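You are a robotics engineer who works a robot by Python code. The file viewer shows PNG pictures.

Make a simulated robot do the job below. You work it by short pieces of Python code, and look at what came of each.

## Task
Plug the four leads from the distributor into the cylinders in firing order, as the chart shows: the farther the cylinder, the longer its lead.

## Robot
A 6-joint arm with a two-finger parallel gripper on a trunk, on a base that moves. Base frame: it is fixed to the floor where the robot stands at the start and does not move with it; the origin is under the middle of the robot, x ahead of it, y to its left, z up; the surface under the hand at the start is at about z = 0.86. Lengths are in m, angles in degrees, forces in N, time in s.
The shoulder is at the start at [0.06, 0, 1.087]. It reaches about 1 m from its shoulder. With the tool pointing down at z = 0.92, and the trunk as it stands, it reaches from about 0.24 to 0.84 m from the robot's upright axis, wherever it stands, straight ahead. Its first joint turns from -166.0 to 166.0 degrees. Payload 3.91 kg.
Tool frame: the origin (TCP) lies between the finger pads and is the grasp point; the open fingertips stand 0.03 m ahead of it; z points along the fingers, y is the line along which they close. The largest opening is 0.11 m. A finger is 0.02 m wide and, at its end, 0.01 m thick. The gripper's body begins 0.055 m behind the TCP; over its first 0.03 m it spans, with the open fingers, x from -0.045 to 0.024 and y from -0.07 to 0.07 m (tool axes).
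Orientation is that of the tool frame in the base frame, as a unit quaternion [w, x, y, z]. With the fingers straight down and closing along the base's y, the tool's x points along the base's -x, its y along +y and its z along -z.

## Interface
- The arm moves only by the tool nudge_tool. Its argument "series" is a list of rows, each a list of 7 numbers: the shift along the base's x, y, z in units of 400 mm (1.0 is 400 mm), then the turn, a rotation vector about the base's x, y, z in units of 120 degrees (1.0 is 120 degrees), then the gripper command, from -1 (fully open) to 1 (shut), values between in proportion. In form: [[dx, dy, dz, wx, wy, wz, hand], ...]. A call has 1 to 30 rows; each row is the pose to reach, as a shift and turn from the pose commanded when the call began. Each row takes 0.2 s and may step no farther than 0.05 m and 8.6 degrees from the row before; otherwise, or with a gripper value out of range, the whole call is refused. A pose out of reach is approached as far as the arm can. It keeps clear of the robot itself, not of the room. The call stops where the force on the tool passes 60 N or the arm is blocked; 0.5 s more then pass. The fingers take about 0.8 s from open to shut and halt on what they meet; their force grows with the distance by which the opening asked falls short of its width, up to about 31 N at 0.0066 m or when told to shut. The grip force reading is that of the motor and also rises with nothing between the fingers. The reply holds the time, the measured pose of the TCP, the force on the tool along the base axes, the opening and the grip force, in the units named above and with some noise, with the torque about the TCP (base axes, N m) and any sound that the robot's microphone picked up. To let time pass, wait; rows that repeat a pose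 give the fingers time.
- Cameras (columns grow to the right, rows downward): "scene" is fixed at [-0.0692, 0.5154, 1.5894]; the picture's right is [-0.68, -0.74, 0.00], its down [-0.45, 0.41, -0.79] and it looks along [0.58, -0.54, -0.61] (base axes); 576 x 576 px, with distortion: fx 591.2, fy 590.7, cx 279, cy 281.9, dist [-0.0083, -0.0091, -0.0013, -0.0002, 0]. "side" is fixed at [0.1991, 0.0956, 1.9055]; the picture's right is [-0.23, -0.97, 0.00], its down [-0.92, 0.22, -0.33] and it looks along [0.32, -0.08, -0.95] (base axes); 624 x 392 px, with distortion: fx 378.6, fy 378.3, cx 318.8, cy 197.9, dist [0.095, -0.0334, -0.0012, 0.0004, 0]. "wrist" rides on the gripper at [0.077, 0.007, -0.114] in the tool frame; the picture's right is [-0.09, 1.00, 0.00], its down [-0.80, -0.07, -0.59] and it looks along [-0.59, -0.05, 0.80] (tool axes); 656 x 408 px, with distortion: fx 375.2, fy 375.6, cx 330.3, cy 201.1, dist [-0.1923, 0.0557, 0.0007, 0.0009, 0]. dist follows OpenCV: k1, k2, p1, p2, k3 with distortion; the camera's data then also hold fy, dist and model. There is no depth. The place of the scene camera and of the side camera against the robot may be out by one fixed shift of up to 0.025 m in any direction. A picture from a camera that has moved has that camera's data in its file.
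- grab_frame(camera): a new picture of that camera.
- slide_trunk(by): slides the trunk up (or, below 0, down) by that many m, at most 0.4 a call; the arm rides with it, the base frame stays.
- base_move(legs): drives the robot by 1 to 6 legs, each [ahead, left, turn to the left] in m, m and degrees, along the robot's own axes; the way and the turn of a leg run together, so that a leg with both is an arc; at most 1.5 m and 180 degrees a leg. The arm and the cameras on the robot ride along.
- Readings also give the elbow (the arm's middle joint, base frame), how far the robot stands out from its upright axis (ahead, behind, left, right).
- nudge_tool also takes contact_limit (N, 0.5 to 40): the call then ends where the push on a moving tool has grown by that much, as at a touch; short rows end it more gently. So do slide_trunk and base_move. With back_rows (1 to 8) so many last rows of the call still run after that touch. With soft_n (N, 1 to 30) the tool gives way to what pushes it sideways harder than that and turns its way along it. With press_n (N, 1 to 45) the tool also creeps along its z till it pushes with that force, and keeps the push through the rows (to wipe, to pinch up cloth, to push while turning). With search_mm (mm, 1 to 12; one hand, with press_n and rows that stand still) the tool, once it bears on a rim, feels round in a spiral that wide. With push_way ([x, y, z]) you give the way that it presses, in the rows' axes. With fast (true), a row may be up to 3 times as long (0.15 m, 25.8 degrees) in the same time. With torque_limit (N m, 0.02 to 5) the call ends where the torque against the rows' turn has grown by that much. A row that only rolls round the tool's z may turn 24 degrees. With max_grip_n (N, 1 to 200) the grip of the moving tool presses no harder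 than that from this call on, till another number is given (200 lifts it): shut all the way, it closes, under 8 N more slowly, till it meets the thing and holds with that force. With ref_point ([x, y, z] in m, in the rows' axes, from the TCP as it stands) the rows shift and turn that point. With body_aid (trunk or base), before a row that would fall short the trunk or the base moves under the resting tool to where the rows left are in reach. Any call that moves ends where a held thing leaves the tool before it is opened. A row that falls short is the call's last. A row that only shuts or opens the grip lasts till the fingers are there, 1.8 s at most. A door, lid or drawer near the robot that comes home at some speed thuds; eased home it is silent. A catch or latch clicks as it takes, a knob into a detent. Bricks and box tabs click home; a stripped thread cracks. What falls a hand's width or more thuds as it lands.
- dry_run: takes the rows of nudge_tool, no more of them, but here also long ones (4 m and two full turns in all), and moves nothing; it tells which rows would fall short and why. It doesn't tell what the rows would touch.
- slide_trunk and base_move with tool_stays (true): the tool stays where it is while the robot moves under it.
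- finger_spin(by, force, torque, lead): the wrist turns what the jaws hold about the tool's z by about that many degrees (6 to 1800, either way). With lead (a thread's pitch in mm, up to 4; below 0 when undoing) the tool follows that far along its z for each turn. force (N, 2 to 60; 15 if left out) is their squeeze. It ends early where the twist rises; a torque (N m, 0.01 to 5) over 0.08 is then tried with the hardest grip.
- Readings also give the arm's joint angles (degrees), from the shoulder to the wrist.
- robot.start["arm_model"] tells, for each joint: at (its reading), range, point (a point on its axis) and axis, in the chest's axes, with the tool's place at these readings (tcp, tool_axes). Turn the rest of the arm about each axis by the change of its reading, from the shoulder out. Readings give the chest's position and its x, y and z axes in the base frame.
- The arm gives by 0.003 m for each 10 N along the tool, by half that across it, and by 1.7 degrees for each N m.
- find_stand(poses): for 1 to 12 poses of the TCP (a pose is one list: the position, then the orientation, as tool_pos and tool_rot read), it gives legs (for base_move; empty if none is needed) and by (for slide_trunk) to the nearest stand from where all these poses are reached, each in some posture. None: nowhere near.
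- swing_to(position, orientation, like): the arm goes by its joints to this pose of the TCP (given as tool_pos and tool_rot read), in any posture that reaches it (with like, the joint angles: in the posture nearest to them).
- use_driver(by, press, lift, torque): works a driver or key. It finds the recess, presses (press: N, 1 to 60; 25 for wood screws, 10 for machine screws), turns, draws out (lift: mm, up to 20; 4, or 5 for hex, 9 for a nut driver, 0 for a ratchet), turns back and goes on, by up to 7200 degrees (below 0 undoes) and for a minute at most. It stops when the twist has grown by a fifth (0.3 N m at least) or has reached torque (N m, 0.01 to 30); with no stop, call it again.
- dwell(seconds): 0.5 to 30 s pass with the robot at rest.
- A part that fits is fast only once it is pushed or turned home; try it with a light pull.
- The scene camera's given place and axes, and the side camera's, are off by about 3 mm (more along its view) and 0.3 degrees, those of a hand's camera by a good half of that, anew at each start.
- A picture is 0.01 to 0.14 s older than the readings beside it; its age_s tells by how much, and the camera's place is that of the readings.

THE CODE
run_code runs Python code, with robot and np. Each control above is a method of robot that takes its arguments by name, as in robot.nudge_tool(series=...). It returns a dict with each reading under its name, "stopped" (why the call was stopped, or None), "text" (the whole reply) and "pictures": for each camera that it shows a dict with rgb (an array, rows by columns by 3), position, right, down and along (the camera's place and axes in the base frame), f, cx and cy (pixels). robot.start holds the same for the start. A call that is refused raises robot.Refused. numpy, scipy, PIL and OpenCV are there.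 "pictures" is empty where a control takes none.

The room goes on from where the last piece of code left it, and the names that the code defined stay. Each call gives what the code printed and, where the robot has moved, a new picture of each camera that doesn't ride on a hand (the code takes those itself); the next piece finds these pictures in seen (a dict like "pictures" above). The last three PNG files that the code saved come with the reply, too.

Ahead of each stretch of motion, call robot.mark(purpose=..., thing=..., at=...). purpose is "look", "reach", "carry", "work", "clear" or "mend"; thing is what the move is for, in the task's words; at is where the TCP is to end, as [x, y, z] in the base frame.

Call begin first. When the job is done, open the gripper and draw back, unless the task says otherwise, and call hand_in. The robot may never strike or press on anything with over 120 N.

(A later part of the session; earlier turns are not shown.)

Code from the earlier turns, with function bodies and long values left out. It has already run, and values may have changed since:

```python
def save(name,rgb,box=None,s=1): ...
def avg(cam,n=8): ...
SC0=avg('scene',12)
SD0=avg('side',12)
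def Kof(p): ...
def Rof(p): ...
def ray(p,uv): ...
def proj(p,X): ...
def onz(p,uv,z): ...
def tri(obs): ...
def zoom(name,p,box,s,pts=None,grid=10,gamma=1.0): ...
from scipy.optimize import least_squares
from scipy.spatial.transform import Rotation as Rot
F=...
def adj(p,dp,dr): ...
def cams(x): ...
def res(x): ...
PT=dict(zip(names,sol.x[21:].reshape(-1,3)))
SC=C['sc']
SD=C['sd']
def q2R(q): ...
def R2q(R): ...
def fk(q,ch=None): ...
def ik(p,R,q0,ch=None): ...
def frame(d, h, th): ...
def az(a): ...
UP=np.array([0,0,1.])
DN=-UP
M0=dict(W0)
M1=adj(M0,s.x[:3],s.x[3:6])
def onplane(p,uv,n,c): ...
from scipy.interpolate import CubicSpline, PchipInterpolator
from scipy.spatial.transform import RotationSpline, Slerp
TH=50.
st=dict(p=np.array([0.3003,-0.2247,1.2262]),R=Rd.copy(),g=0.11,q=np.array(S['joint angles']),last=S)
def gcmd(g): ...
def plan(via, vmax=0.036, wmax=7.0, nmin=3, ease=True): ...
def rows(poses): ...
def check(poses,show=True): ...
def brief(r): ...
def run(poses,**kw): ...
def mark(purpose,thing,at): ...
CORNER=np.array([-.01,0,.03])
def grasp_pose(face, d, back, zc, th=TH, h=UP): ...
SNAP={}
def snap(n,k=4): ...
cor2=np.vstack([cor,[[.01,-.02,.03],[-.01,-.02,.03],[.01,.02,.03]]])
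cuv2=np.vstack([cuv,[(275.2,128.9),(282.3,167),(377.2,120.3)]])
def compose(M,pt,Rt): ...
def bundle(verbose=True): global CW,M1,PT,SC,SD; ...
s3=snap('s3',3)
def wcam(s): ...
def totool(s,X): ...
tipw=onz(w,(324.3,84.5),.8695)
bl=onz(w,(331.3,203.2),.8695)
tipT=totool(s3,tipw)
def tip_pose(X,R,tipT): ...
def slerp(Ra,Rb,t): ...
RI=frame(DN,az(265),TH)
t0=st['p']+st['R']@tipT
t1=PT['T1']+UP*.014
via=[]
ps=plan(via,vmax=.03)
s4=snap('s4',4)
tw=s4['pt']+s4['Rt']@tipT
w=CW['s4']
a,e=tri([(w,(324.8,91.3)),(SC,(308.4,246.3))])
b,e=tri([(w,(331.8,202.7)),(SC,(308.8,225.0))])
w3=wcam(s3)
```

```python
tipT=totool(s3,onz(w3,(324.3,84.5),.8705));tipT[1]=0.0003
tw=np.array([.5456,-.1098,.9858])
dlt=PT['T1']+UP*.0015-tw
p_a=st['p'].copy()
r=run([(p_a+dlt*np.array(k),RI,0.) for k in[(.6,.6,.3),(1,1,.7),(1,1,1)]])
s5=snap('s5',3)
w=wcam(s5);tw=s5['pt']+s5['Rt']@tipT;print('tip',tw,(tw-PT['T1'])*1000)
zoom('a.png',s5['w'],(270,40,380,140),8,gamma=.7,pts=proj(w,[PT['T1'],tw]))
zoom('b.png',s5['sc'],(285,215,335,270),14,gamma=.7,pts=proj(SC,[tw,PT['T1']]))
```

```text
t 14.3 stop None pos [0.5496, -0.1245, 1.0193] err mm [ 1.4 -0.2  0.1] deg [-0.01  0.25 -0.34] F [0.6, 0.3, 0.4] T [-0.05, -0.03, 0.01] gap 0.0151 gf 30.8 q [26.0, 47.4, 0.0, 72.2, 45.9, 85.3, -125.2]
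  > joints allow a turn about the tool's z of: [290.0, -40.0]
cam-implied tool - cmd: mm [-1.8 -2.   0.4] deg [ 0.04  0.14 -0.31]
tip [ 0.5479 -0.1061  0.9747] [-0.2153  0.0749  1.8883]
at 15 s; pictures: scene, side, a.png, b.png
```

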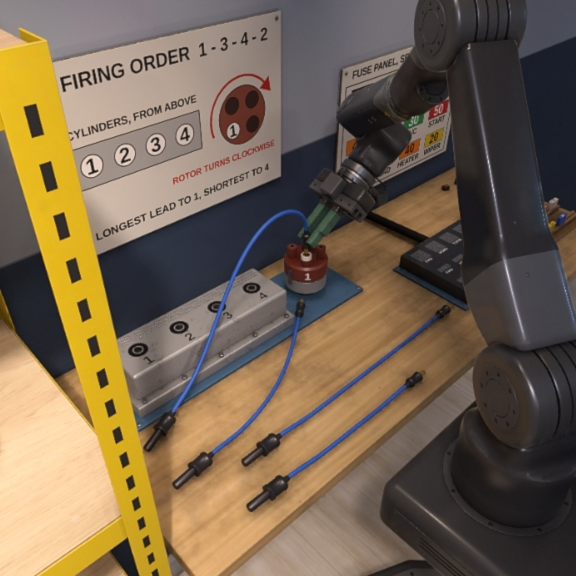

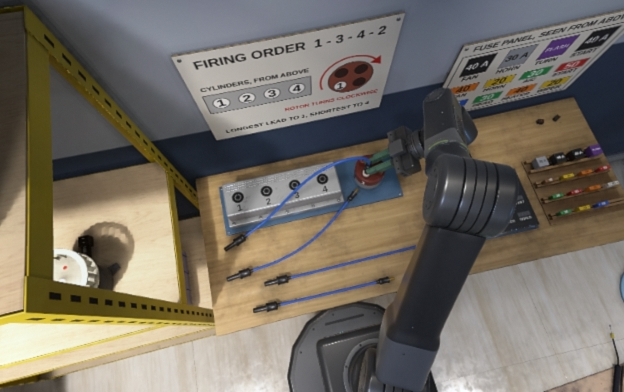

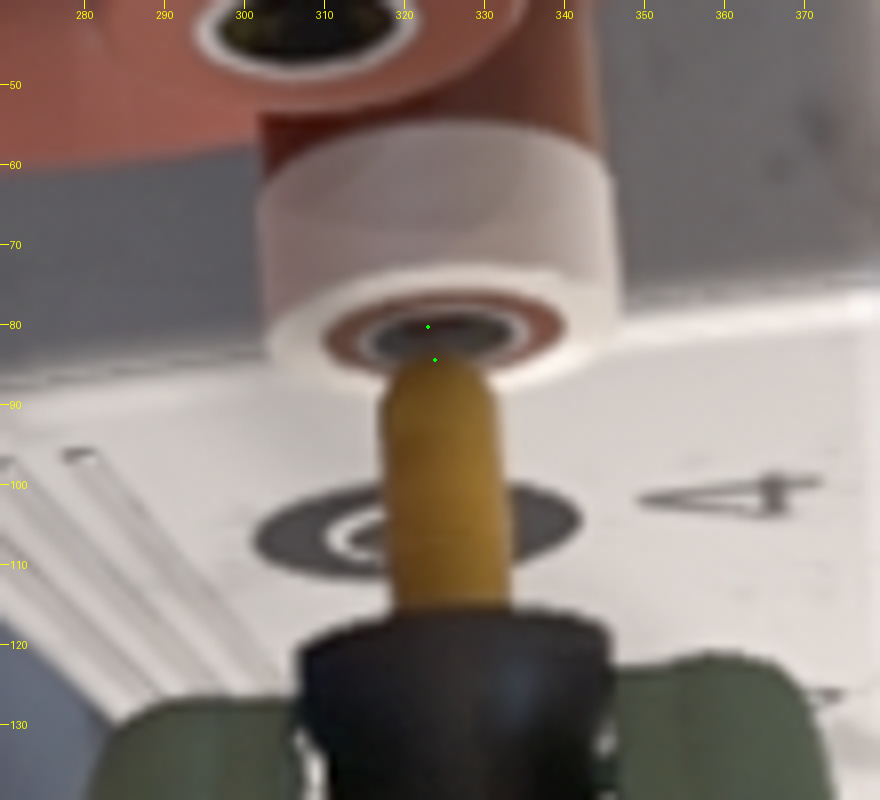

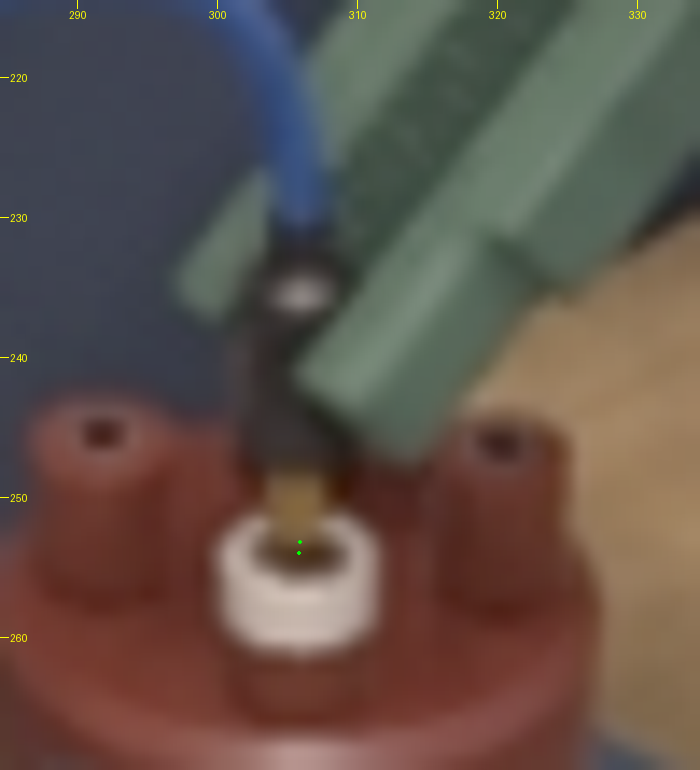

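```python
mark('work','press the longest lead into tower 1',st['p']-UP*.0175)
p_a=st['p'].copy();RI_=st['R']
r=run([(p_a-UP*z,RI,0.) for z in np.linspace(.002,.022,11)],contact_limit=18)
print(r['text'])
s6=snap('s6',2)
w=wcam(s6);tw=s6['pt']+s6['Rt']@tipT;print('tip',tw,(tw-PT['T1'])*1000)
zoom('a.png',s6['w'],(260,60,390,220),6,gamma=.6)
```

```text
t 17.1 stop None pos [0.5471, -0.1254, 1.0009] err mm [-1.1 -1.1  3.7] deg [ 0.27  0.1  -0.22] F [-0.4, -0.8, 12.0] T [0.17, -0.02, 0.01] gap 0.0151 gf 30.6 q [26.1, 49.3, 0.0, 72.5, 46.3, 84.1, -126.9]
  > joints allow a turn about the tool's z of: [300.0, -40.0]
  > heard: snap
time: 17.1
tool_pos: [0.5471, -0.1254, 1.0009]
tool_rot: [0.313, -0.61, 0.669, 0.287]
contact_force: [-0.4, -0.8, 12.0]
ft_torque: [0.17, -0.02, 0.01]
finger_gap: 0.0151
gripper_force: 30.6
joint angles: [26.1, 49.3, 0.0, 72.5, 46.3, 84.1, -126.9]
elbow: [0.3205, -0.1286, 1.4066]
joints allow a turn about the tool's z of: [300.0, -40.0]
trunk travel left (down, up): [-0.502, 0.038]
robot x, y, heading: [0.0012, -0.0012, 0.1]
stands out: [0.621, 0.28, 0.28, 0.343]
chest position: [0.0, -0.0011, 1.0867]
chest axes: [[1.0, 0.0, -0.0005], [0.0, 1.0, 0.0009], [0.0005, -0.0009, 1.0]]
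heard: snap
cam-implied tool - cmd: mm [-2.3 -1.8  4.5] deg [ 0.33  0.08 -0.27]
tip [ 0.5474 -0.1056  0.9569] [ -0.6733   0.5532 -15.9057]
at 17 s; pictures: scene, side, a.png
```

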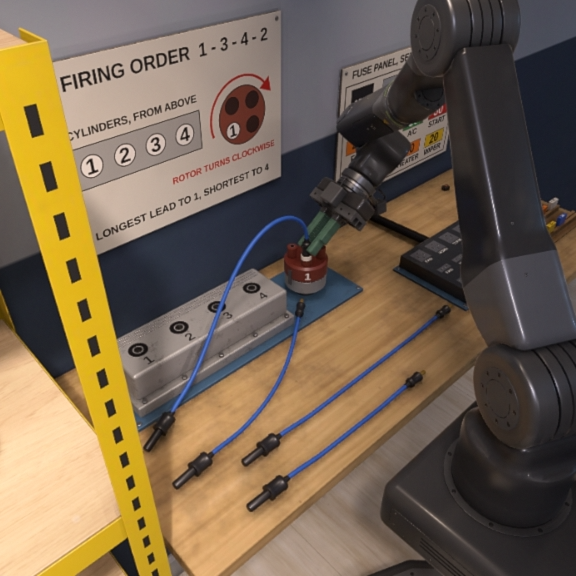

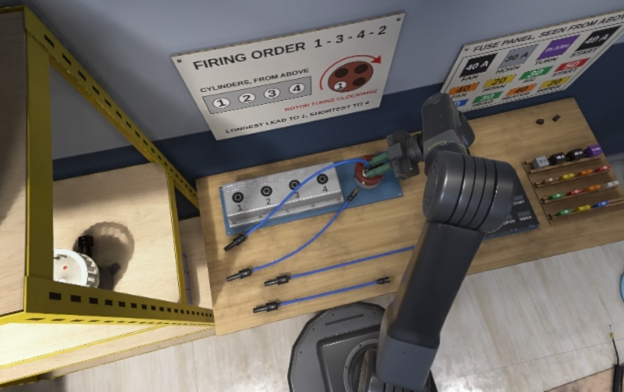

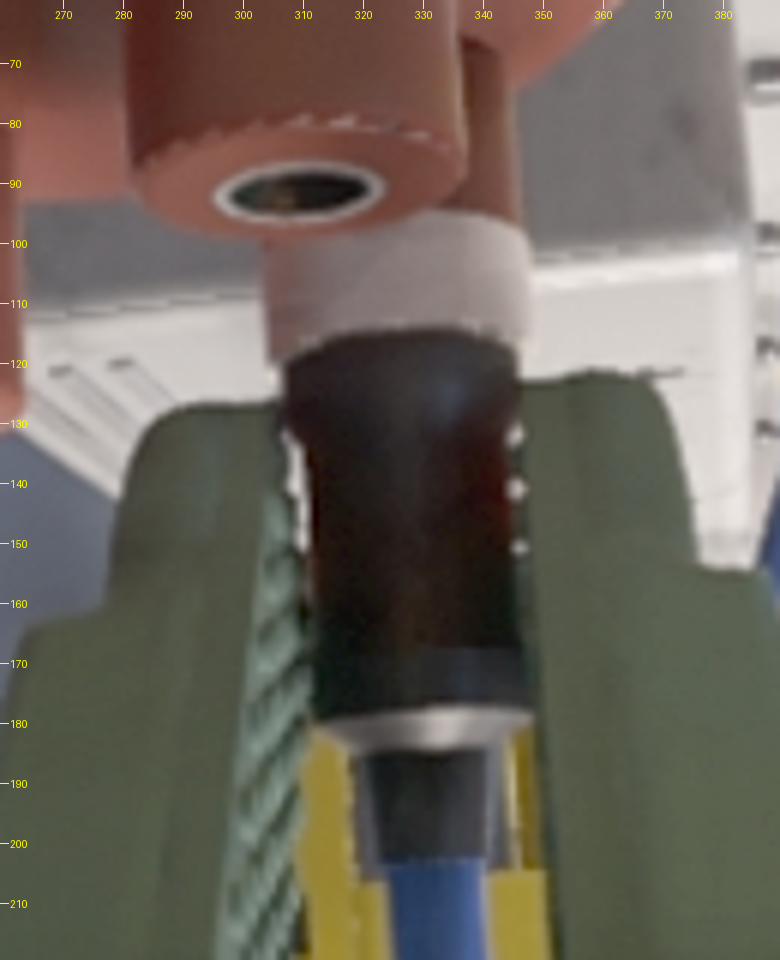

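```python
mark('work','light pull on the longest lead at tower 1',st['p']+UP*.005)
p_a=st['p'].copy()
r=run([(p_a+UP*z,RI,0.) for z in (.003,.0053,.0053)])
s7=snap('s7',8)
tw=s7['pt']+s7['Rt']@tipT;print('tip',tw,(tw-PT['T1'])*1000)
zoom('a.png',s7['sc'],(125,385,205,465),11,gamma=.7)
zoom('b.png',s7['sd'],(215,215,275,265),14,gamma=.7)
zoom('c.png',s7['w'],(370,80,470,180),8,gamma=.7)
```

```text
t 17.8 stop None pos [0.5472, -0.125, 1.0011] err mm [-1.  -0.7 -1.4] deg [-0.16  0.19 -0.19] F [-2.2, -3.0, -3.0] T [-0.09, 0.07, 0.03] gap 0.0151 gf 31.3 q [25.9, 49.0, 0.0, 72.7, 45.9, 83.8, -126.7]
  > joints allow a turn about the tool's z of: [290.0, -40.0]
cam-implied tool - cmd: mm [-0.9 -2.1 -0.9] deg [-0.17  0.18 -0.2 ]
tip [ 0.5487 -0.1063  0.9566] [  0.648   -0.1348 -16.1917]
at 18 s; pictures: scene, side, a.png, b.png, c.png
```

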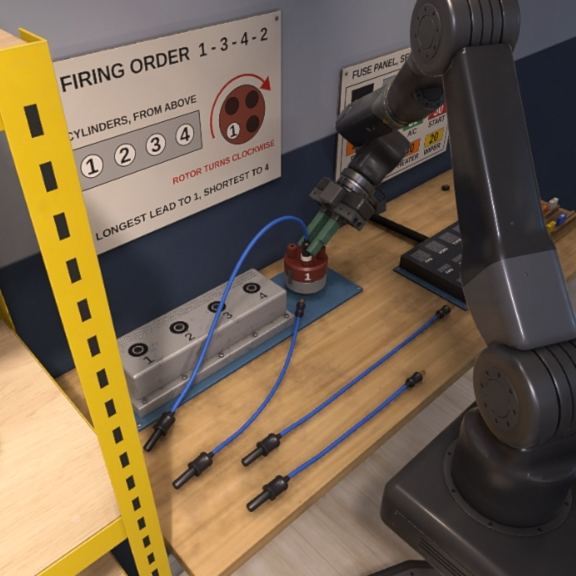

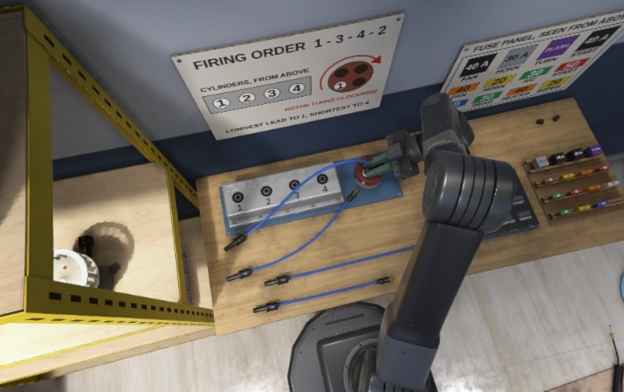

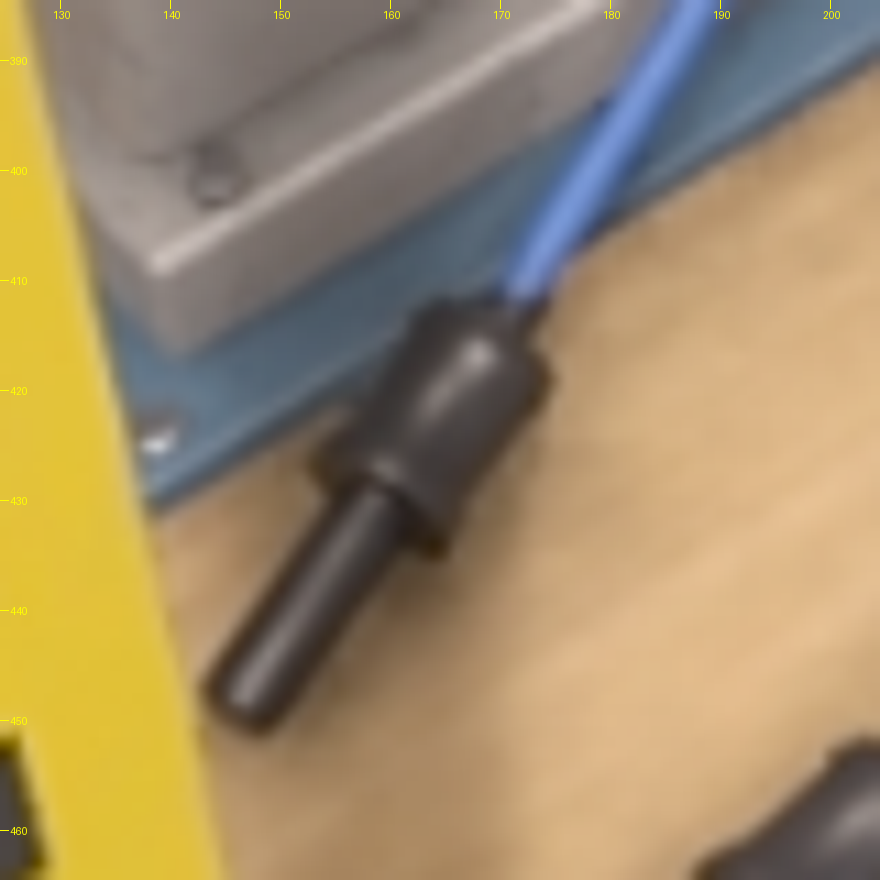

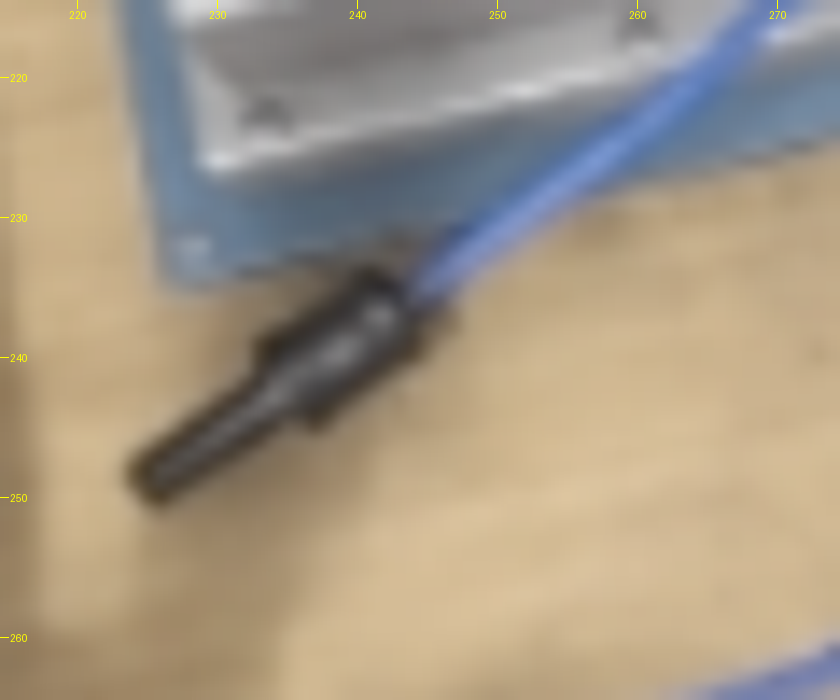

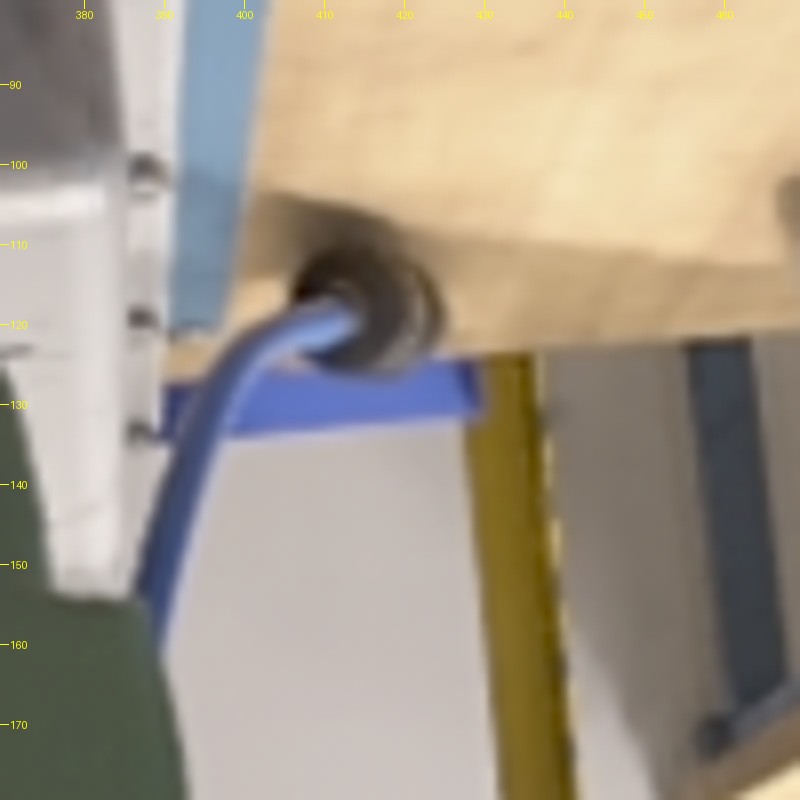

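```python
bt,e=tri([(SC,(145.6,449.3)),(SD,(224.4,249.0))]);print(bt,e)
bb,e=tri([(SC,(172.2,411.3)),(SD,(244.4,235.2)),(wcam(s7),(412.3,118.8))]);print(bb,e)
dd=(bt-bb)/np.linalg.norm(bt-bb);print(dd,np.linalg.norm(bt-bb),'az',np.degrees(np.arctan2(dd[1],dd[0])),'el',np.degrees(np.arcsin(dd[2])))
def blue(p):
    a=p['rgb'].astype(float);return (a[...,2]-np.maximum(a[...,0],a[...,1]*1.0)).clip(0)
from scipy.ndimage import map_coordinates
def trace(s,uvs,zr=(.86,1.2)):
    B=blue(s['sd']);out=[]
    for uv in uvs:
        zs=np.arange(zr[0],zr[1],.001);X=np.array([onz(SC,uv,z) for z in zs]);q=proj(SD,X)
        v=map_coordinates(B,[q[:,1],q[:,0]],order=1)
        pk=[i for i in range(3,len(v)-3) if v[i]>32 and v[i]==v[max(0,i-8):i+9].max()]
        print(uv,[X[i].round(3).tolist() for i in pk])
trace(s7,[(185,389),(200,360),(215,325),(228,296),(240,268),(256,238),(272,222),(290,216)])
```

```text
[0.4557 0.3128 0.8679] [array([-0.1, -0. ]), array([0., 0.])]
[0.4778 0.2499 0.882 ] [array([-0.8,  0.5]), array([ 0.5, -0.2]), array([0.5, 0.2])]
[-0.3239  0.9232 -0.207 ] 0.0680577060768618 az 109.33288173043431 el -11.945399725737762
(185, 389) [[0.492, 0.213, 0.894]]
(200, 360) [[0.514, 0.166, 0.91]]
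(215, 325) [[0.569, 0.093, 0.906], [0.547, 0.108, 0.929], [0.538, 0.114, 0.939]]
(228, 296) [[0.561, 0.067, 0.961]]
(240, 268) [[0.551, 0.046, 1.015]]
(256, 238) [[0.541, 0.017, 1.066]]
(272, 222) [[0.542, -0.018, 1.081]]
(290, 216) [[0.546, -0.063, 1.072]]
at 18 s; pictures: none, as the robot has not moved
```

```python
ZT=0.8607
def boxpts(x,y,z,n=(3,3,3)):
    return np.array(np.meshgrid(np.linspace(*x,n[0]),np.linspace(*y,n[1]),np.linspace(*z,n[2]))).reshape(3,-1).T
def handpts(g):
    fin=[];
    for s_ in(-1,1):
        fin.append(boxpts((-.0097,.0097),(s_*g/2,s_*(g/2+.007)),(.012,.0295),(2,2,3)))
        fin.append(boxpts((-.0097,.0097),(s_*g/2,s_*(g/2+.010)),(.012,.026),(2,2,3)))
        fin.append(boxpts((-.01,.01),(s_*g/2,s_*(g/2+.018)),(-.055,.013),(2,2,8)))
    body=[boxpts((-.02,.02),(-.059,.059),(-.07,-.049),(3,13,2)),boxpts((-.045,.026),(-.059,.059),(-.105,-.055),(6,13,5))]
    a=np.linspace(0,2*np.pi,16,endpoint=False)
    for z in np.linspace(-.16,-.1,4): body.append(np.c_[.04*np.cos(a),.04*np.sin(a),np.full(16,z)])
    sph=np.array([[np.cos(e)*np.cos(b),np.cos(e)*np.sin(b),np.sin(e)] for e in np.linspace(-1.4,1.4,7) for b in a])
    body+=[sph*.07+[0,0,-.205],sph*.027+[.085,.007,-.124]]
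    return np.vstack(fin),np.vstack(body)
def sdbox(X,lo,hi):
    c=(np.array(lo)+hi)/2;h=(np.array(hi)-lo)/2;q=np.abs(X-c)-h
    return np.linalg.norm(q.clip(0),axis=1)+q.max(1).clip(None,0)
def sdcyl(X,c,r,z0,z1):
    q=np.c_[np.linalg.norm(X[:,:2]-c[:2],axis=1)-r,np.abs(X[:,2]-(z0+z1)/2)-(z1-z0)/2]
    return np.linalg.norm(q.clip(0),axis=1)+q.max(1).clip(None,0)
PLUGGED=['T1']
def obst(X):
    D=np.mean([PT['T%d'%i] for i in(1,2,3,4)],0)
    o={'table':X[:,2]-ZT,'plate':sdbox(X,[.49,-.215,.8],[.642,.303,.866]),'flange':sdbox(X,[.507,-.04,.8],[.628,.29,.893]),
       'cover':sdbox(X,[.521,-.032,.8],[.614,.281,.9465]),'dist':sdcyl(X,D,.043,.8,.953),'wall':.68-X[:,0],
       'shelf':sdbox(X,[.279,.388,0],[.68,1.2,1.5]),'fuse':sdbox(X,[.315,-.56,.8],[.5,-.31,.9])}
    for i in(1,2,3,4): o['T%d'%i]=sdcyl(X,PT['T%d'%i],.0098,.9,PT['T1'][2])
    for n in PLUGGED: o['plug'+n]=sdcyl(X,PT[n],.0085 if n[0]=='T' else .013,PT[n][2],PT[n][2]+.04)
    return o
def clear(p,R,g):
    out=[]
    for H in handpts(g):
        o=obst(p+H@R.T);k=sorted(o,key=lambda k:o[k].min());out.append([(a,round(o[a].min()*1000,1)) for a in k[:2]])
    return out
def grasp3(face,d,back,depth,th=TH,roll=0.,yoff=0.):
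    # finger corner 'back' behind the face and 'depth' under the axis; hand rolled about the plug's axis
    d=np.array(d,float);d/=np.linalg.norm(d);h=UP-d*(d@UP);h/=np.linalg.norm(h)
    h=Rot.from_rotvec(d*np.radians(roll)).apply(h);R=frame(d,h,th)
    return face-d*back-h*depth-R@CORNER+R[:,1]*yoff,R
face=bt-dd*.034;print(face)
for th in(50,55,60):
    for roll in(0,-15,-20,-25,-30):
        p,R=grasp3(face,dd,.02,.008,th,roll);print(th,roll,R[:,2].round(2),clear(p,R,.034))
```

```text
[0.4668 0.2814 0.875 ]
50 0 [-0.16  0.44 -0.88] [[('flange', np.float64(-2.5)), ('cover', np.float64(1.0))], [('cover', np.float64(-16.7)), ('flange', np.float64(36.8))]]
50 -15 [ 0.03  0.51 -0.86] [[('flange', np.float64(2.0)), ('table', np.float64(5.3))], [('cover', np.float64(-5.4)), ('flange', np.float64(39.3))]]
50 -20 [ 0.09  0.54 -0.84] [[('table', np.float64(3.6)), ('flange', np.float64(5.1))], [('cover', np.float64(-2.3)), ('flange', np.float64(40.0))]]
50 -25 [ 0.14  0.56 -0.81] [[('table', np.float64(1.9)), ('flange', np.float64(8.1))], [('cover', np.float64(0.5)), ('flange', np.float64(40.7))]]
50 -30 [ 0.2   0.59 -0.78] [[('table', np.float64(0.4)), ('flange', np.float64(9.3))], [('cover', np.float64(3.1)), ('table', np.float64(35.7))]]
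55 0 [-0.13  0.37 -0.92] [[('flange', np.float64(-2.0)), ('cover', np.float64(4.4))], [('cover', np.float64(-10.7)), ('flange', np.float64(42.8))]]
55 -15 [ 0.07  0.45 -0.89] [[('flange', np.float64(2.8)), ('table', np.float64(5.3))], [('cover', np.float64(0.3)), ('flange', np.float64(45.7))]]
55 -20 [ 0.13  0.47 -0.87] [[('table', np.float64(3.6)), ('flange', np.float64(5.9))], [('cover', np.float64(3.3)), ('flange', np.float64(46.6))]]
55 -25 [ 0.19  0.5  -0.85] [[('table', np.float64(1.9)), ('flange', np.float64(8.7))], [('cover', np.float64(5.9)), ('table', np.float64(46.9))]]
55 -30 [ 0.25  0.53 -0.81] [[('table', np.float64(0.4)), ('flange', np.float64(9.5))], [('cover', np.float64(10.1)), ('table', np.float64(40.8))]]
60 0 [-0.1   0.29 -0.95] [[('flange', np.float64(-1.6)), ('plate', np.float64(5.8))], [('cover', np.float64(-5.3)), ('flange', np.float64(48.2))]]
60 -15 [ 0.11  0.37 -0.92] [[('flange', np.float64(3.6)), ('table', np.float64(5.3))], [('cover', np.float64(5.0)), ('flange', np.float64(51.8))]]
60 -20 [ 0.17  0.4  -0.9 ] [[('table', np.float64(3.5)), ('flange', np.float64(6.7))], [('cover', np.float64(8.4)), ('flange', np.float64(52.8))]]
60 -25 [ 0.24  0.43 -0.87] [[('table', np.float64(1.9)), ('flange', np.float64(8.9))], [('cover', np.float64(12.1)), ('table', np.float64(51.7))]]
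60 -30 [ 0.3   0.46 -0.84] [[('table', np.float64(0.4)), ('flange', np.float64(9.7))], [('cover', np.float64(16.8)), ('table', np.float64(45.4))]]
at 18 s; pictures: none, as the robot has not moved
```

```python
def path_clear(ps,extra=None):
    best={}
    for i,(p,R,g) in enumerate(ps):
        for nm,H in zip('fb',handpts(max(g,.015))):
            X=p+H@R.T;o=obst(X)
            if extra is not None:
                for k,c in extra.items(): o[k]=np.linalg.norm(X[:,None]-c[None],axis=2).min(1)-.0035
            for k in o:
                v=o[k].min()
                if v<best.get(nm+':'+k,(9,))[0]: best[nm+':'+k]=(v,i)
    print('closest',[(k,int(round(v[0]*1000)),v[1]) for k,v in sorted(best.items(),key=lambda a:a[1][0])[:7]])
def dense(P,n=60):
    P=np.array(P);t=np.r_[0,np.cumsum(np.linalg.norm(np.diff(P,axis=0),axis=1))];return CubicSpline(t,P)(np.linspace(0,t[-1],n))
cabA=dense([PT['T1']+UP*.036,[.547,-.095,1.05],[.546,-.063,1.072],[.542,-.018,1.078],[.541,.017,1.062],[.54,.06,1.02],[.528,.125,.955],[.492,.213,.897],bb])
gp,gR=grasp3(face,dd,.021,.009,60,-20)
pre=gp-gR[:,2]*.045+UP*.01
qe,_=ik(pre,gR,np.array([-15,45,0,96,50,40,47.]));print(qe)
def Rq(qa,qb,f): return fk(qa+(qb-qa)*f)[1]
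qa=st['q'].copy();p_a=st['p']-UP*.0012
back=p_a-RI[:,2]*.035+np.array([0,-.005,.005])
via=[(back,RI,.034),(np.array([.49,-.16,1.085]),Rq(qa,qe,.2),.04),(np.array([.42,-.03,1.09]),Rq(qa,qe,.45),.04),(np.array([.41,.12,1.05]),Rq(qa,qe,.72),.04),(pre,gR,.038)]
ps=[(p_a,RI,.032)]*2
sv=dict(st);st.update(p=p_a,g=.032);ps+=plan(via,vmax=.04,wmax=8);st.update(sv)
check(ps);path_clear(ps,{'cabA':cabA})
for th_az in(180,170,160):
    R=frame(DN,az(th_az),60);p=PT['C1']+UP*.017-R[:,2]*.025
    print(th_az,ik(p,R,np.array([-35,45,0,105,-100,35,140.]))[0].round(),clear(p,R,.022))
```

```text
[-31.0898  36.567    0.     101.067   36.464   25.2916  63.5023]
24 rows; q min [ -31.   17.    0.   69.   34.   25. -127.] max [ 29.  49.   0. 108.  46.  90.  64.] end [-31.  36.   0. 101.  36.  25.  64.] max step [ 6.  5.  0.  6.  2.  5. 13.]
wrist min [ 0.3925 -0.3114  1.1331] max [0.5345 0.1575 1.26  ]
closest [('f:T3', 4, 0), ('f:T1', 5, 0), ('f:plugT1', 5, 2), ('f:cabA', 13, 2), ('f:T4', 16, 0), ('f:T2', 21, 2), ('f:dist', 22, 0)]
180 [ -31.   46.    0.  114. -140.   44.  165.] [[('cover', np.float64(5.7)), ('flange', np.float64(59.2))], [('cover', np.float64(45.1)), ('shelf', np.float64(74.8))]]
170 [ -37.   48.    0.  112. -121.   48.  160.] [[('cover', np.float64(5.7)), ('flange', np.float64(59.2))], [('shelf', np.float64(41.2)), ('cover', np.float64(41.8))]]
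160 [ -42.   49.    0.  108. -103.   52.  154.] [[('cover', np.float64(5.7)), ('flange', np.float64(59.2))], [('shelf', np.float64(8.6)), ('cover', np.float64(39.8))]]
at 18 s; pictures: none, as the robot has not moved
```

```python
mark('clear','distributor end of the longest lead',back)
r=run([(p_a,RI,0.),(p_a,RI,.028)])
ps=plan(via,vmax=.04,wmax=8)
mark('reach','boot of the longest lead',gp)
r=run(ps)
s8=snap('s8',4)
zoom('a.png',s8['w'],(0,0,656,408),2,grid=20,pts=proj(wcam(s8),[bt,bb,face,PT['C1'],PT['sNL'],PT['b1']]))
```

```text
t 18.6 stop None pos [0.5494, -0.1226, 1.0021] err mm [1.2 1.7 0.8] deg [ 0.08 -0.07 -0.22] F [-0.4, 0.0, -0.6] T [-0.01, 0.0, 0.0] gap 0.028 gf 0.0 q [25.9, 49.1, 0.0, 72.6, 46.2, 83.8, -127.0]
  > joints allow a turn about the tool's z of: [300.0, -40.0]
t 24.2 stop None pos [0.4592, 0.2416, 0.9527] err mm [-0.1  1.9  1.4] deg [-0.03 -0.14 -0.08] F [-0.6, 0.4, 0.3] T [0.02, 0.0, 0.0] gap 0.0381 gf 0.0 q [-31.2, 36.3, 0.0, 101.3, 36.3, 25.1, 63.7]
  > joints allow a turn about the tool's z of: [110.0, -230.0]
cam-implied tool - cmd: mm [-1.7  0.6  2.2] deg [-0.12 -0.08  0.07]
at 24 s; pictures: scene, side, a.png
```

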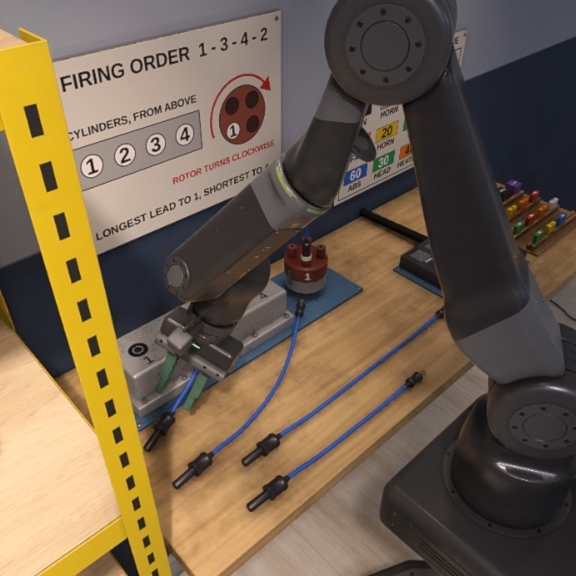

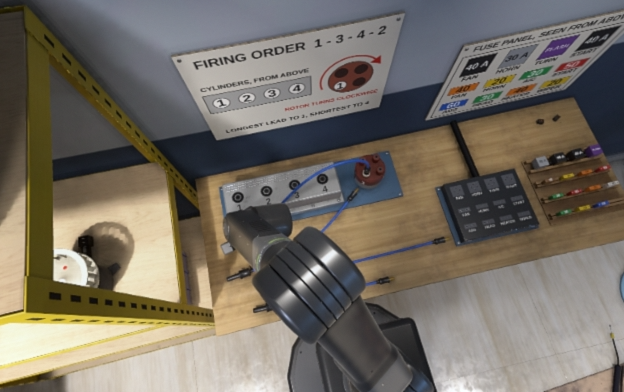

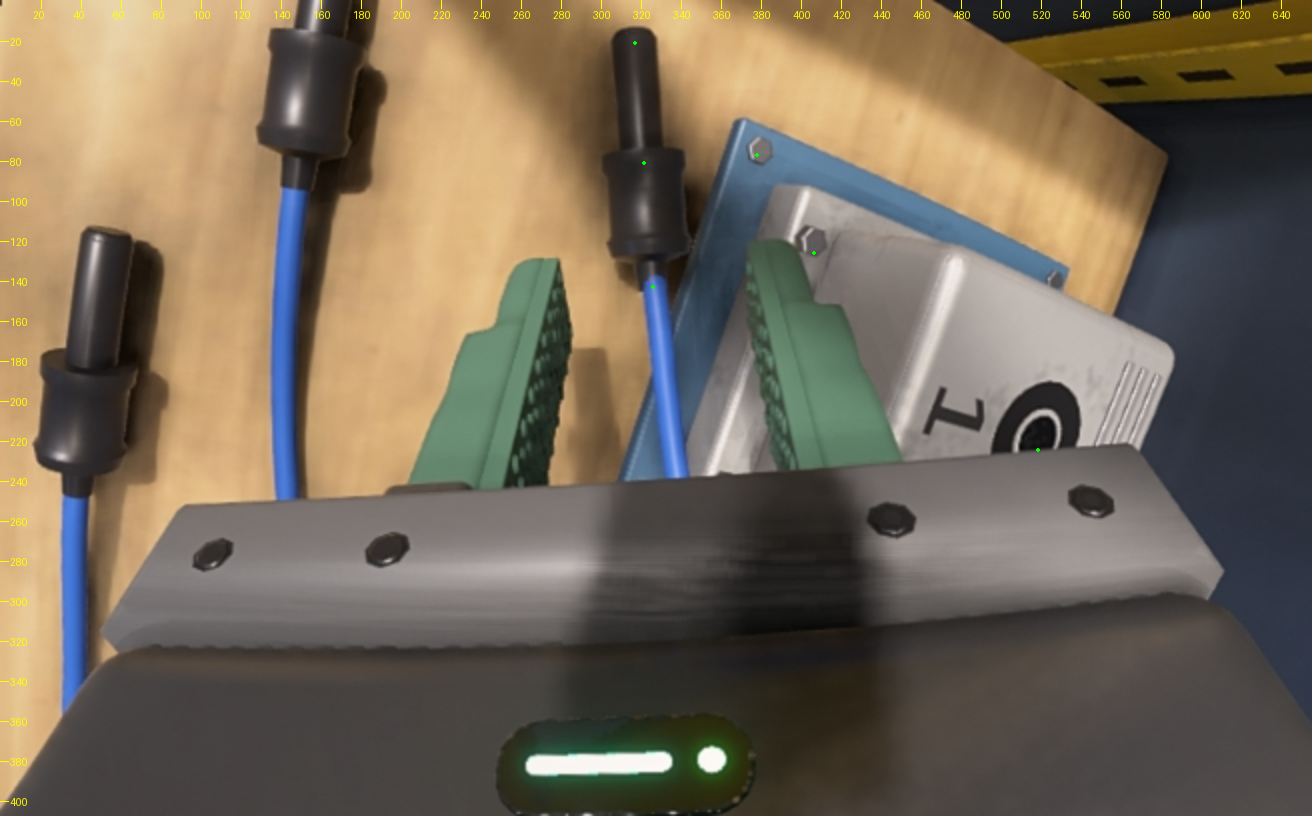

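```python
zoom('a.png',s8['w'],(285,0,425,150),7,gamma=.6)
zoom('b.png',s8['w'],(480,120,580,235),8,gamma=.7)
zoom('c.png',s8['w'],(0,0,200,260),4,gamma=.7)
```

```text
at 24 s; pictures: a.png, b.png, c.png
```

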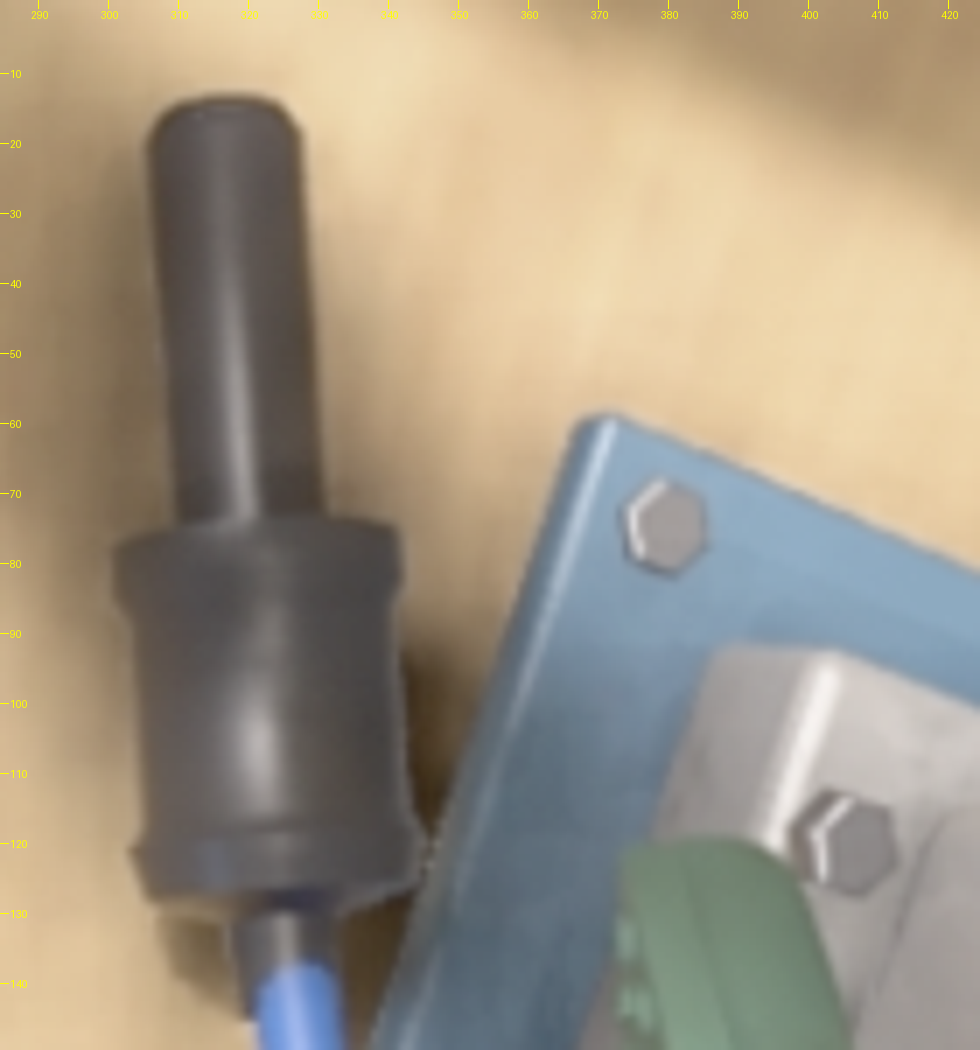

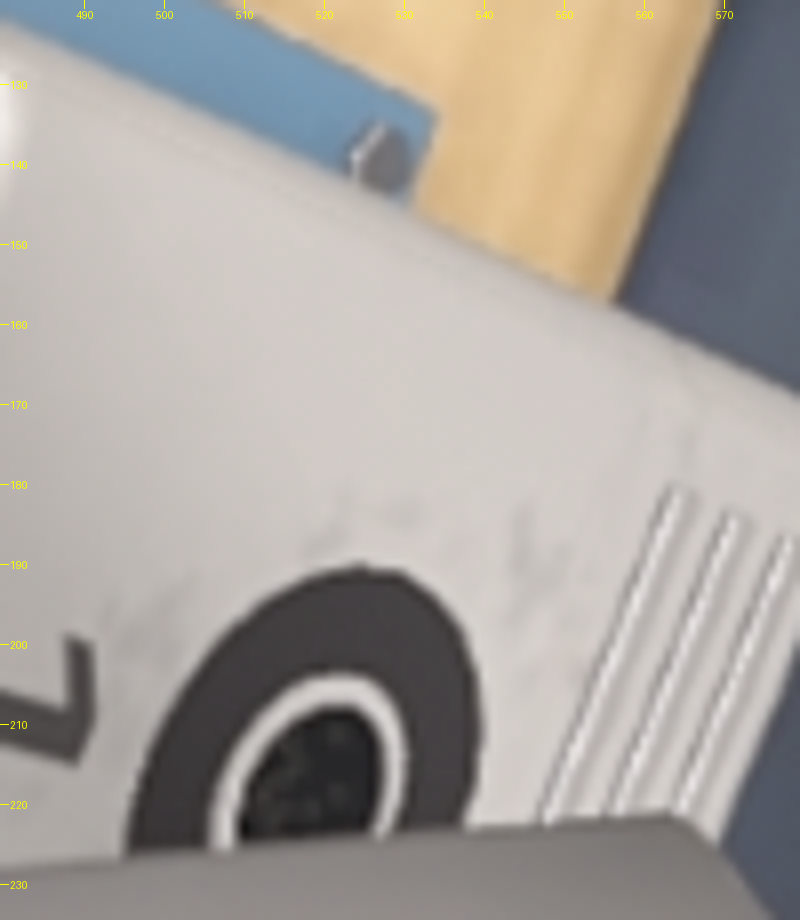

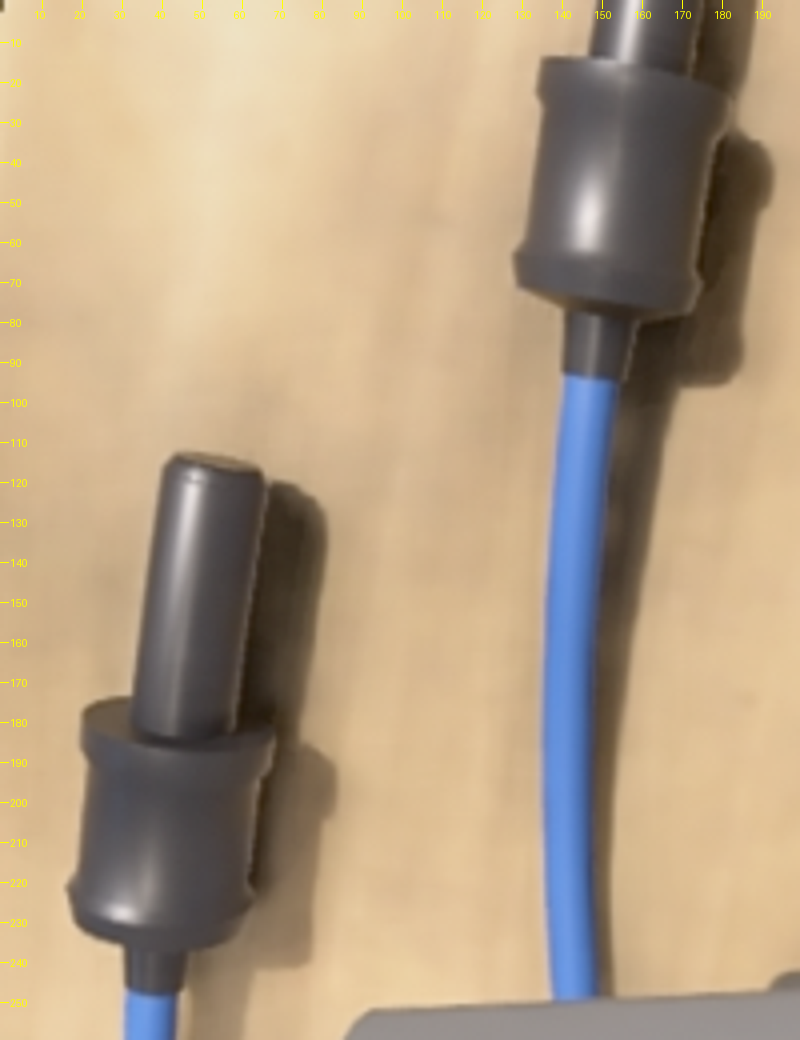

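```python
for n,uv in dict(sNL=(379.6,74.8),b1=(406.6,120.4),C1=(518.2,218.6),Bb=(146.8,93.4),Cb=(37.3,247.2),Cbt=(53.5,114.8)).items(): F[n]['s8']=uv
F['T1']['s5']=(325.0,81.3)
import inspect
def bundle(verbose=False,sv_=.0006):
    global SC,SD,M1,PT,CW
    names=list(F);views=sorted({c for n in F for c in F[n]}-{'sc','sd'});nv=len(views)
    def cams(x):
        M=adj(M0,x[15:18],x[18:21])
        Cc={'sc':adj(SC0,x[0:3]+x[3:6],x[6:9]),'sd':adj(SD0,x[0:3]+x[9:12],x[12:15])}
        for i,v in enumerate(views):
            e=x[23+6*i:29+6*i];Cc[v]=compose(M,SNAP[v]['pt']+e[:3],Rot.from_rotvec(e[3:]).as_matrix()@SNAP[v]['Rt'])
        return Cc,M
    n0=23+6*nv
    good=('T1','T2','T3','T4','C1','C2','C3','C4')
    IDX={c:[i for i,n in enumerate(names) if c in F[n]] for c in['sc','sd']+views}
    SG={c:np.array([(.25 if names[i] in good else (1. if names[i][0] in 'ABCD' else .5)) for i in IDX[c]])[:,None]*(1 if c in('sc','sd','w0') else 1.5) for c in IDX}
    UV={c:np.array([F[names[i]][c] for i in IDX[c]]) for c in IDX}
    def res(x):
        Cc,M=cams(x);X=x[n0:].reshape(-1,3);r=[]
        for c in Cc: r+=list(((proj(Cc[c],X[IDX[c]])-UV[c])/SG[c]).ravel())
        r+=list(x[0:3]/.015)+list(x[3:6]/.003)+list(x[6:9]/.004)+list(x[9:12]/.003)+list(x[12:15]/.004)+list(x[15:18]/.002)+list(x[18:21]/.003)
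        c=cor2.copy();c[:,0]*=1+x[21];c[:,2]+=x[22]
        r+=list(((proj(M,c)-cuv2)/.6).ravel())+[x[21]/.05,x[22]/.0007]
        for i in range(nv): r+=list(x[23+6*i:26+6*i]/sv_)+list(x[26+6*i:29+6*i]/.0015)
        z=lambda n:X[names.index(n),2]
        for g in(['C1','C2','C3','C4'],['T1','T2','T3','T4'],['sNR','sFR','sNL'],['b1','b2','b3','b4','b5'],['fFL','fNL']):
            r+=[(z(a)-z(g[0]))/.0003 for a in g[1:]]
        return np.array(r)
    sol=least_squares(res,np.r_[np.zeros(n0),np.array([PT[n] for n in names]).ravel()],loss='soft_l1',x_scale=.001)
    CW,M1=cams(sol.x);SC,SD=CW['sc'],CW['sd'];PT.update(zip(names,sol.x[n0:].reshape(-1,3)))
    print('cost',sol.cost,'mount',M1['position'],sol.x[18:23],'shift',sol.x[:3]);print('views',views,'\n',(sol.x[23:n0].reshape(-1,6)*1000).round(1))
    for n in names:
        if verbose or n in good: print(n,PT[n],' '.join(c+str(np.round(proj(CW[c],PT[n])[0]-uv,1)) for c,uv in F[n].items()))
bundle(True)
w=CW['s8']
bt,e=tri([(SC,(145.6,449.3)),(SD,(224.4,249.0)),(w,(316.4,14.5))]);print(bt,e)
bb,e=tri([(SC,(172.2,411.3)),(SD,(244.4,235.2)),(w,(326.8,139.0))]);print(bb,e)
dd=(bt-bb)/np.linalg.norm(bt-bb);print(dd,np.linalg.norm(bt-bb),'az',np.degrees(np.arctan2(dd[1],dd[0])),'el',np.degrees(np.arcsin(dd[2])))
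for uv in[(321.2,78.5),(324.3,121)]:
    o,dr=ray(w,uv);t=np.linalg.lstsq(np.c_[dd,dr],bt-o,rcond=None)[0];print(t)
```

```text
cost 29.070611541559025 mount [ 0.0756  0.0073 -0.1137] [-0.0022 -0.0041 -0.0017 -0.048  -0.0017] shift [-0.0068  0.0188  0.0028]
views ['s1', 's4', 's5', 's8', 'w0'] 
 [[ 0.  -0.  -0.1  0.1 -0.1  0. ]
 [-0.4 -0.1 -0.   0.2  0.1  0. ]
 [ 0.5 -0.2 -0.4 -0.1 -0.1 -0.1]
 [-0.1 -0.2  0.3  0.1 -0.1 -0.2]
 [ 0.   1.1  0.2  0.5 -0.2  0.9]]
T1 [ 0.5481 -0.1049  0.9727] sc[ 0.1 -0.2] sd[-0. -0.] w0[0.1 0. ] s4[ 0.1 -0. ] s5[-0.1 -0.1]
T3 [ 0.5859 -0.105   0.9727] sc[0.  0.1] sd[0. 0.] s4[-0.  0.]
T4 [ 0.5857 -0.1427  0.9727] sc[-0.  0.] sd[0.  0.1] s4[-0. -0.]
T2 [ 0.5479 -0.1425  0.9727] sc[0.1 0. ] sd[-0.   0.1] w0[0.  0.2] s4[ 0. -0.]
C1 [0.5679 0.2453 0.9456] sc[-0.   0.1] sd[-0.1  0. ] w0[-0.1 -0.1] s8[0.1 0.1]
C2 [0.568  0.1673 0.9456] sc[0.1 0.1] sd[ 0. -0.] w0[0.  0.1]
C3 [0.5678 0.0895 0.9456] sc[0. 0.] sd[-0. -0.]
C4 [0.5677 0.0116 0.9455] sc[0. 0.] sd[ 0. -0.] s4[-0.   0.1]
sNR [ 0.4993 -0.2049  0.8689] sc[-0.3  0.3] sd[ 0.2 -0.5] w0[-0.1 -0.2]
sFR [ 0.6335 -0.2056  0.8689] sd[ 0.2 -0.2] w0[ 0.1 -0.2] s1[-0.1  0. ]
sNL [0.5016 0.297  0.8688] sc[ 0.1 -0.5] sd[-0.2 -0.6] s8[-0.3 -0.3]
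fFL [ 0.4877 -0.3173  0.8687] sd[ 0.1 -0.3] w0[0.2 0.1] s1[ 0.2 -0.2]
fNL [ 0.3254 -0.3165  0.8687] sc[ 0.4 -0.1] w0[ 0.1 -0.1] s1[-0.3  0.1]
b5 [ 0.514  -0.0237  0.893 ] sc[-0.   0.1] sd[ 0.1 -0.1]
b4 [0.5142 0.051  0.893 ] sc[-0.1 -0. ] sd[0.2 0.1]
b3 [0.5146 0.1254 0.893 ] sc[ 0.  -0.1] sd[-0.1 -0. ] w0[ 0.  -0.1]
b2 [0.5154 0.2005 0.8929] sc[-0.3 -0.3] sd[0.1 0.3] w0[-0.  -0.2]
b1 [0.5155 0.2749 0.893 ] sc[-0.2  0. ] sd[-0.1  0.3] s8[-0.   0.2]
Ab [0.4594 0.2308 0.8743] sc[-0.2 -0.1] sd[0.3 0.2] w0[-0.  -0.1]
Ap [ 0.4165 -0.2351  0.8715] sc[-0.8 -0.1] sd[-0.1  0. ] w0[-0.  -0.1] s1[ 0.3 -0.3]
Bb [0.3802 0.2483 0.8734] sc[ 0.  -0.1] sd[ 0.6 -0. ] s8[ 0.1 -0.3]
Bp [ 0.5068 -0.0467  0.8817] sc[-0. -0.] sd[0. 0.]
Cb [0.3378 0.1536 0.8744] sc[-0.1 -0.7] sd[ 0.1 -0.1] w0[-0.2 -0.2] s8[-0.1 -0.5]
Cp [ 0.3421 -0.2454  0.8711] sc[-1.2 -0. ] sd[-0.8 -0.1] w0[-0.2 -0.1] s1[ 0.4 -0.5]
Db [0.2763 0.1954 0.8747] sc[-0.3 -0.1] sd[0.4 0.3]
Dp [ 0.2732 -0.0669  0.8693] sc[0.2 0. ] sd[-0.3 -0.3]
Abt [0.4584 0.3017 0.8737] sc[-0.1 -0. ] sd[0.2 0.2]
Bbt [0.3718 0.3196 0.8737] sc[-0. -0.] sd[0. 0.]
Cbt [0.3367 0.2257 0.8727] sc[-0.4  0.3] sd[-0.2 -0. ] s8[-0.2  0.4]
Dbt [0.2772 0.2655 0.873 ] sc[-0. -0.] sd[0. 0.]
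Apt [ 0.4079 -0.2853  0.8706] sc[ 0.5 -0.5] sd[-0.1  0. ] w0[-0.3 -0.3] s1[-0.3  0.7]
Bpt [ 0.5409 -0.089   0.8803] sc[-0.1 -0.1] sd[0.1 0. ] w0[ 0.  -0.1]
Cpt [ 0.3423 -0.2962  0.8711] sc[-0.2 -0.2] w0[-0.3 -0.1] s1[0.1 0.3]
Dpt [ 0.2725 -0.116   0.8692] sc[0.4 0.1] sd[-0.4 -0.4]
[0.4547 0.3151 0.8686] [array([-0.1, -0.1]), array([-0.1,  0.3]), array([0.5, 1.3])]
[0.4762 0.2519 0.8845] [array([-0.5, -0.3]), array([0.3, 0. ]), array([-0.7, -1. ])]
[-0.3139  0.9207 -0.2318] 0.06862448856835801 az 108.82672325930545 el -13.405084757682243
[0.0358 0.212 ]
[0.0593 0.2078]
at 24 s; pictures: none, as the robot has not moved
```

```python
CORNER=np.array([-.01,0,.029])
face=bt-dd*.036
gp,gR=grasp3(face,dd,.021,.0095,60,-20)
print(clear(gp,gR,.034))
off=s8['pt']-st['p']
mark('reach','boot of the longest lead',gp)
r=run(plan([(gp-off-gR[:,2]*.02+UP*.002,gR,.036),(gp-off,gR,.034)],vmax=.018))
s9=snap('s9',2)
zoom('a.png',s9['w'],(240,0,420,240),4,gamma=.7)
if np.linalg.norm(r['contact_force'])<3:
    r=run([(st['p'],gR,0.)])
    s10=snap('s10',4)
    zoom('b.png',s10['w'],(260,10,400,230),5,gamma=.6)
    zoom('c.png',s10['sc'],(125,375,215,465),10,gamma=.7)
```

```text
[[('table', np.float64(4.0)), ('flange', np.float64(7.1))], [('cover', np.float64(10.3)), ('flange', np.float64(54.9))]]
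t 25.9 stop None pos [0.4699, 0.2596, 0.8996] err mm [ 2.   1.  -0.2] deg [0.02 0.03 0.  ] F [-0.1, 1.0, 0.7] T [-0.02, 0.0, -0.02] gap 0.0341 gf 0.0 q [-33.1, 44.3, 0.0, 98.6, 40.0, 19.7, 60.7]
  > joints allow a turn about the tool's z of: [110.0, -230.0]
cam-implied tool - cmd: mm [-2.1  0.4  1.7] deg [-0.04 -0.01  0.14]
t 26.6 stop None pos [0.4701, 0.2598, 0.8998] err mm [2.2 1.2 0. ] deg [0.02 0.03 0.  ] F [0.1, 0.1, -1.0] T [-0.01, 0.0, -0.01] gap 0.0222 gf 31.0 q [-33.1, 44.3, 0.0, 98.6, 39.7, 19.8, 61.1]
  > mean force: [-0.22, -0.05, 0.03]
  > joints allow a turn about the tool's z of: [110.0, -230.0]
cam-implied tool - cmd: mm [-1.8  0.6  2. ] deg [-0.09  0.04  0.15]
at 27 s; pictures: scene, side, a.png, b.png, c.png
```

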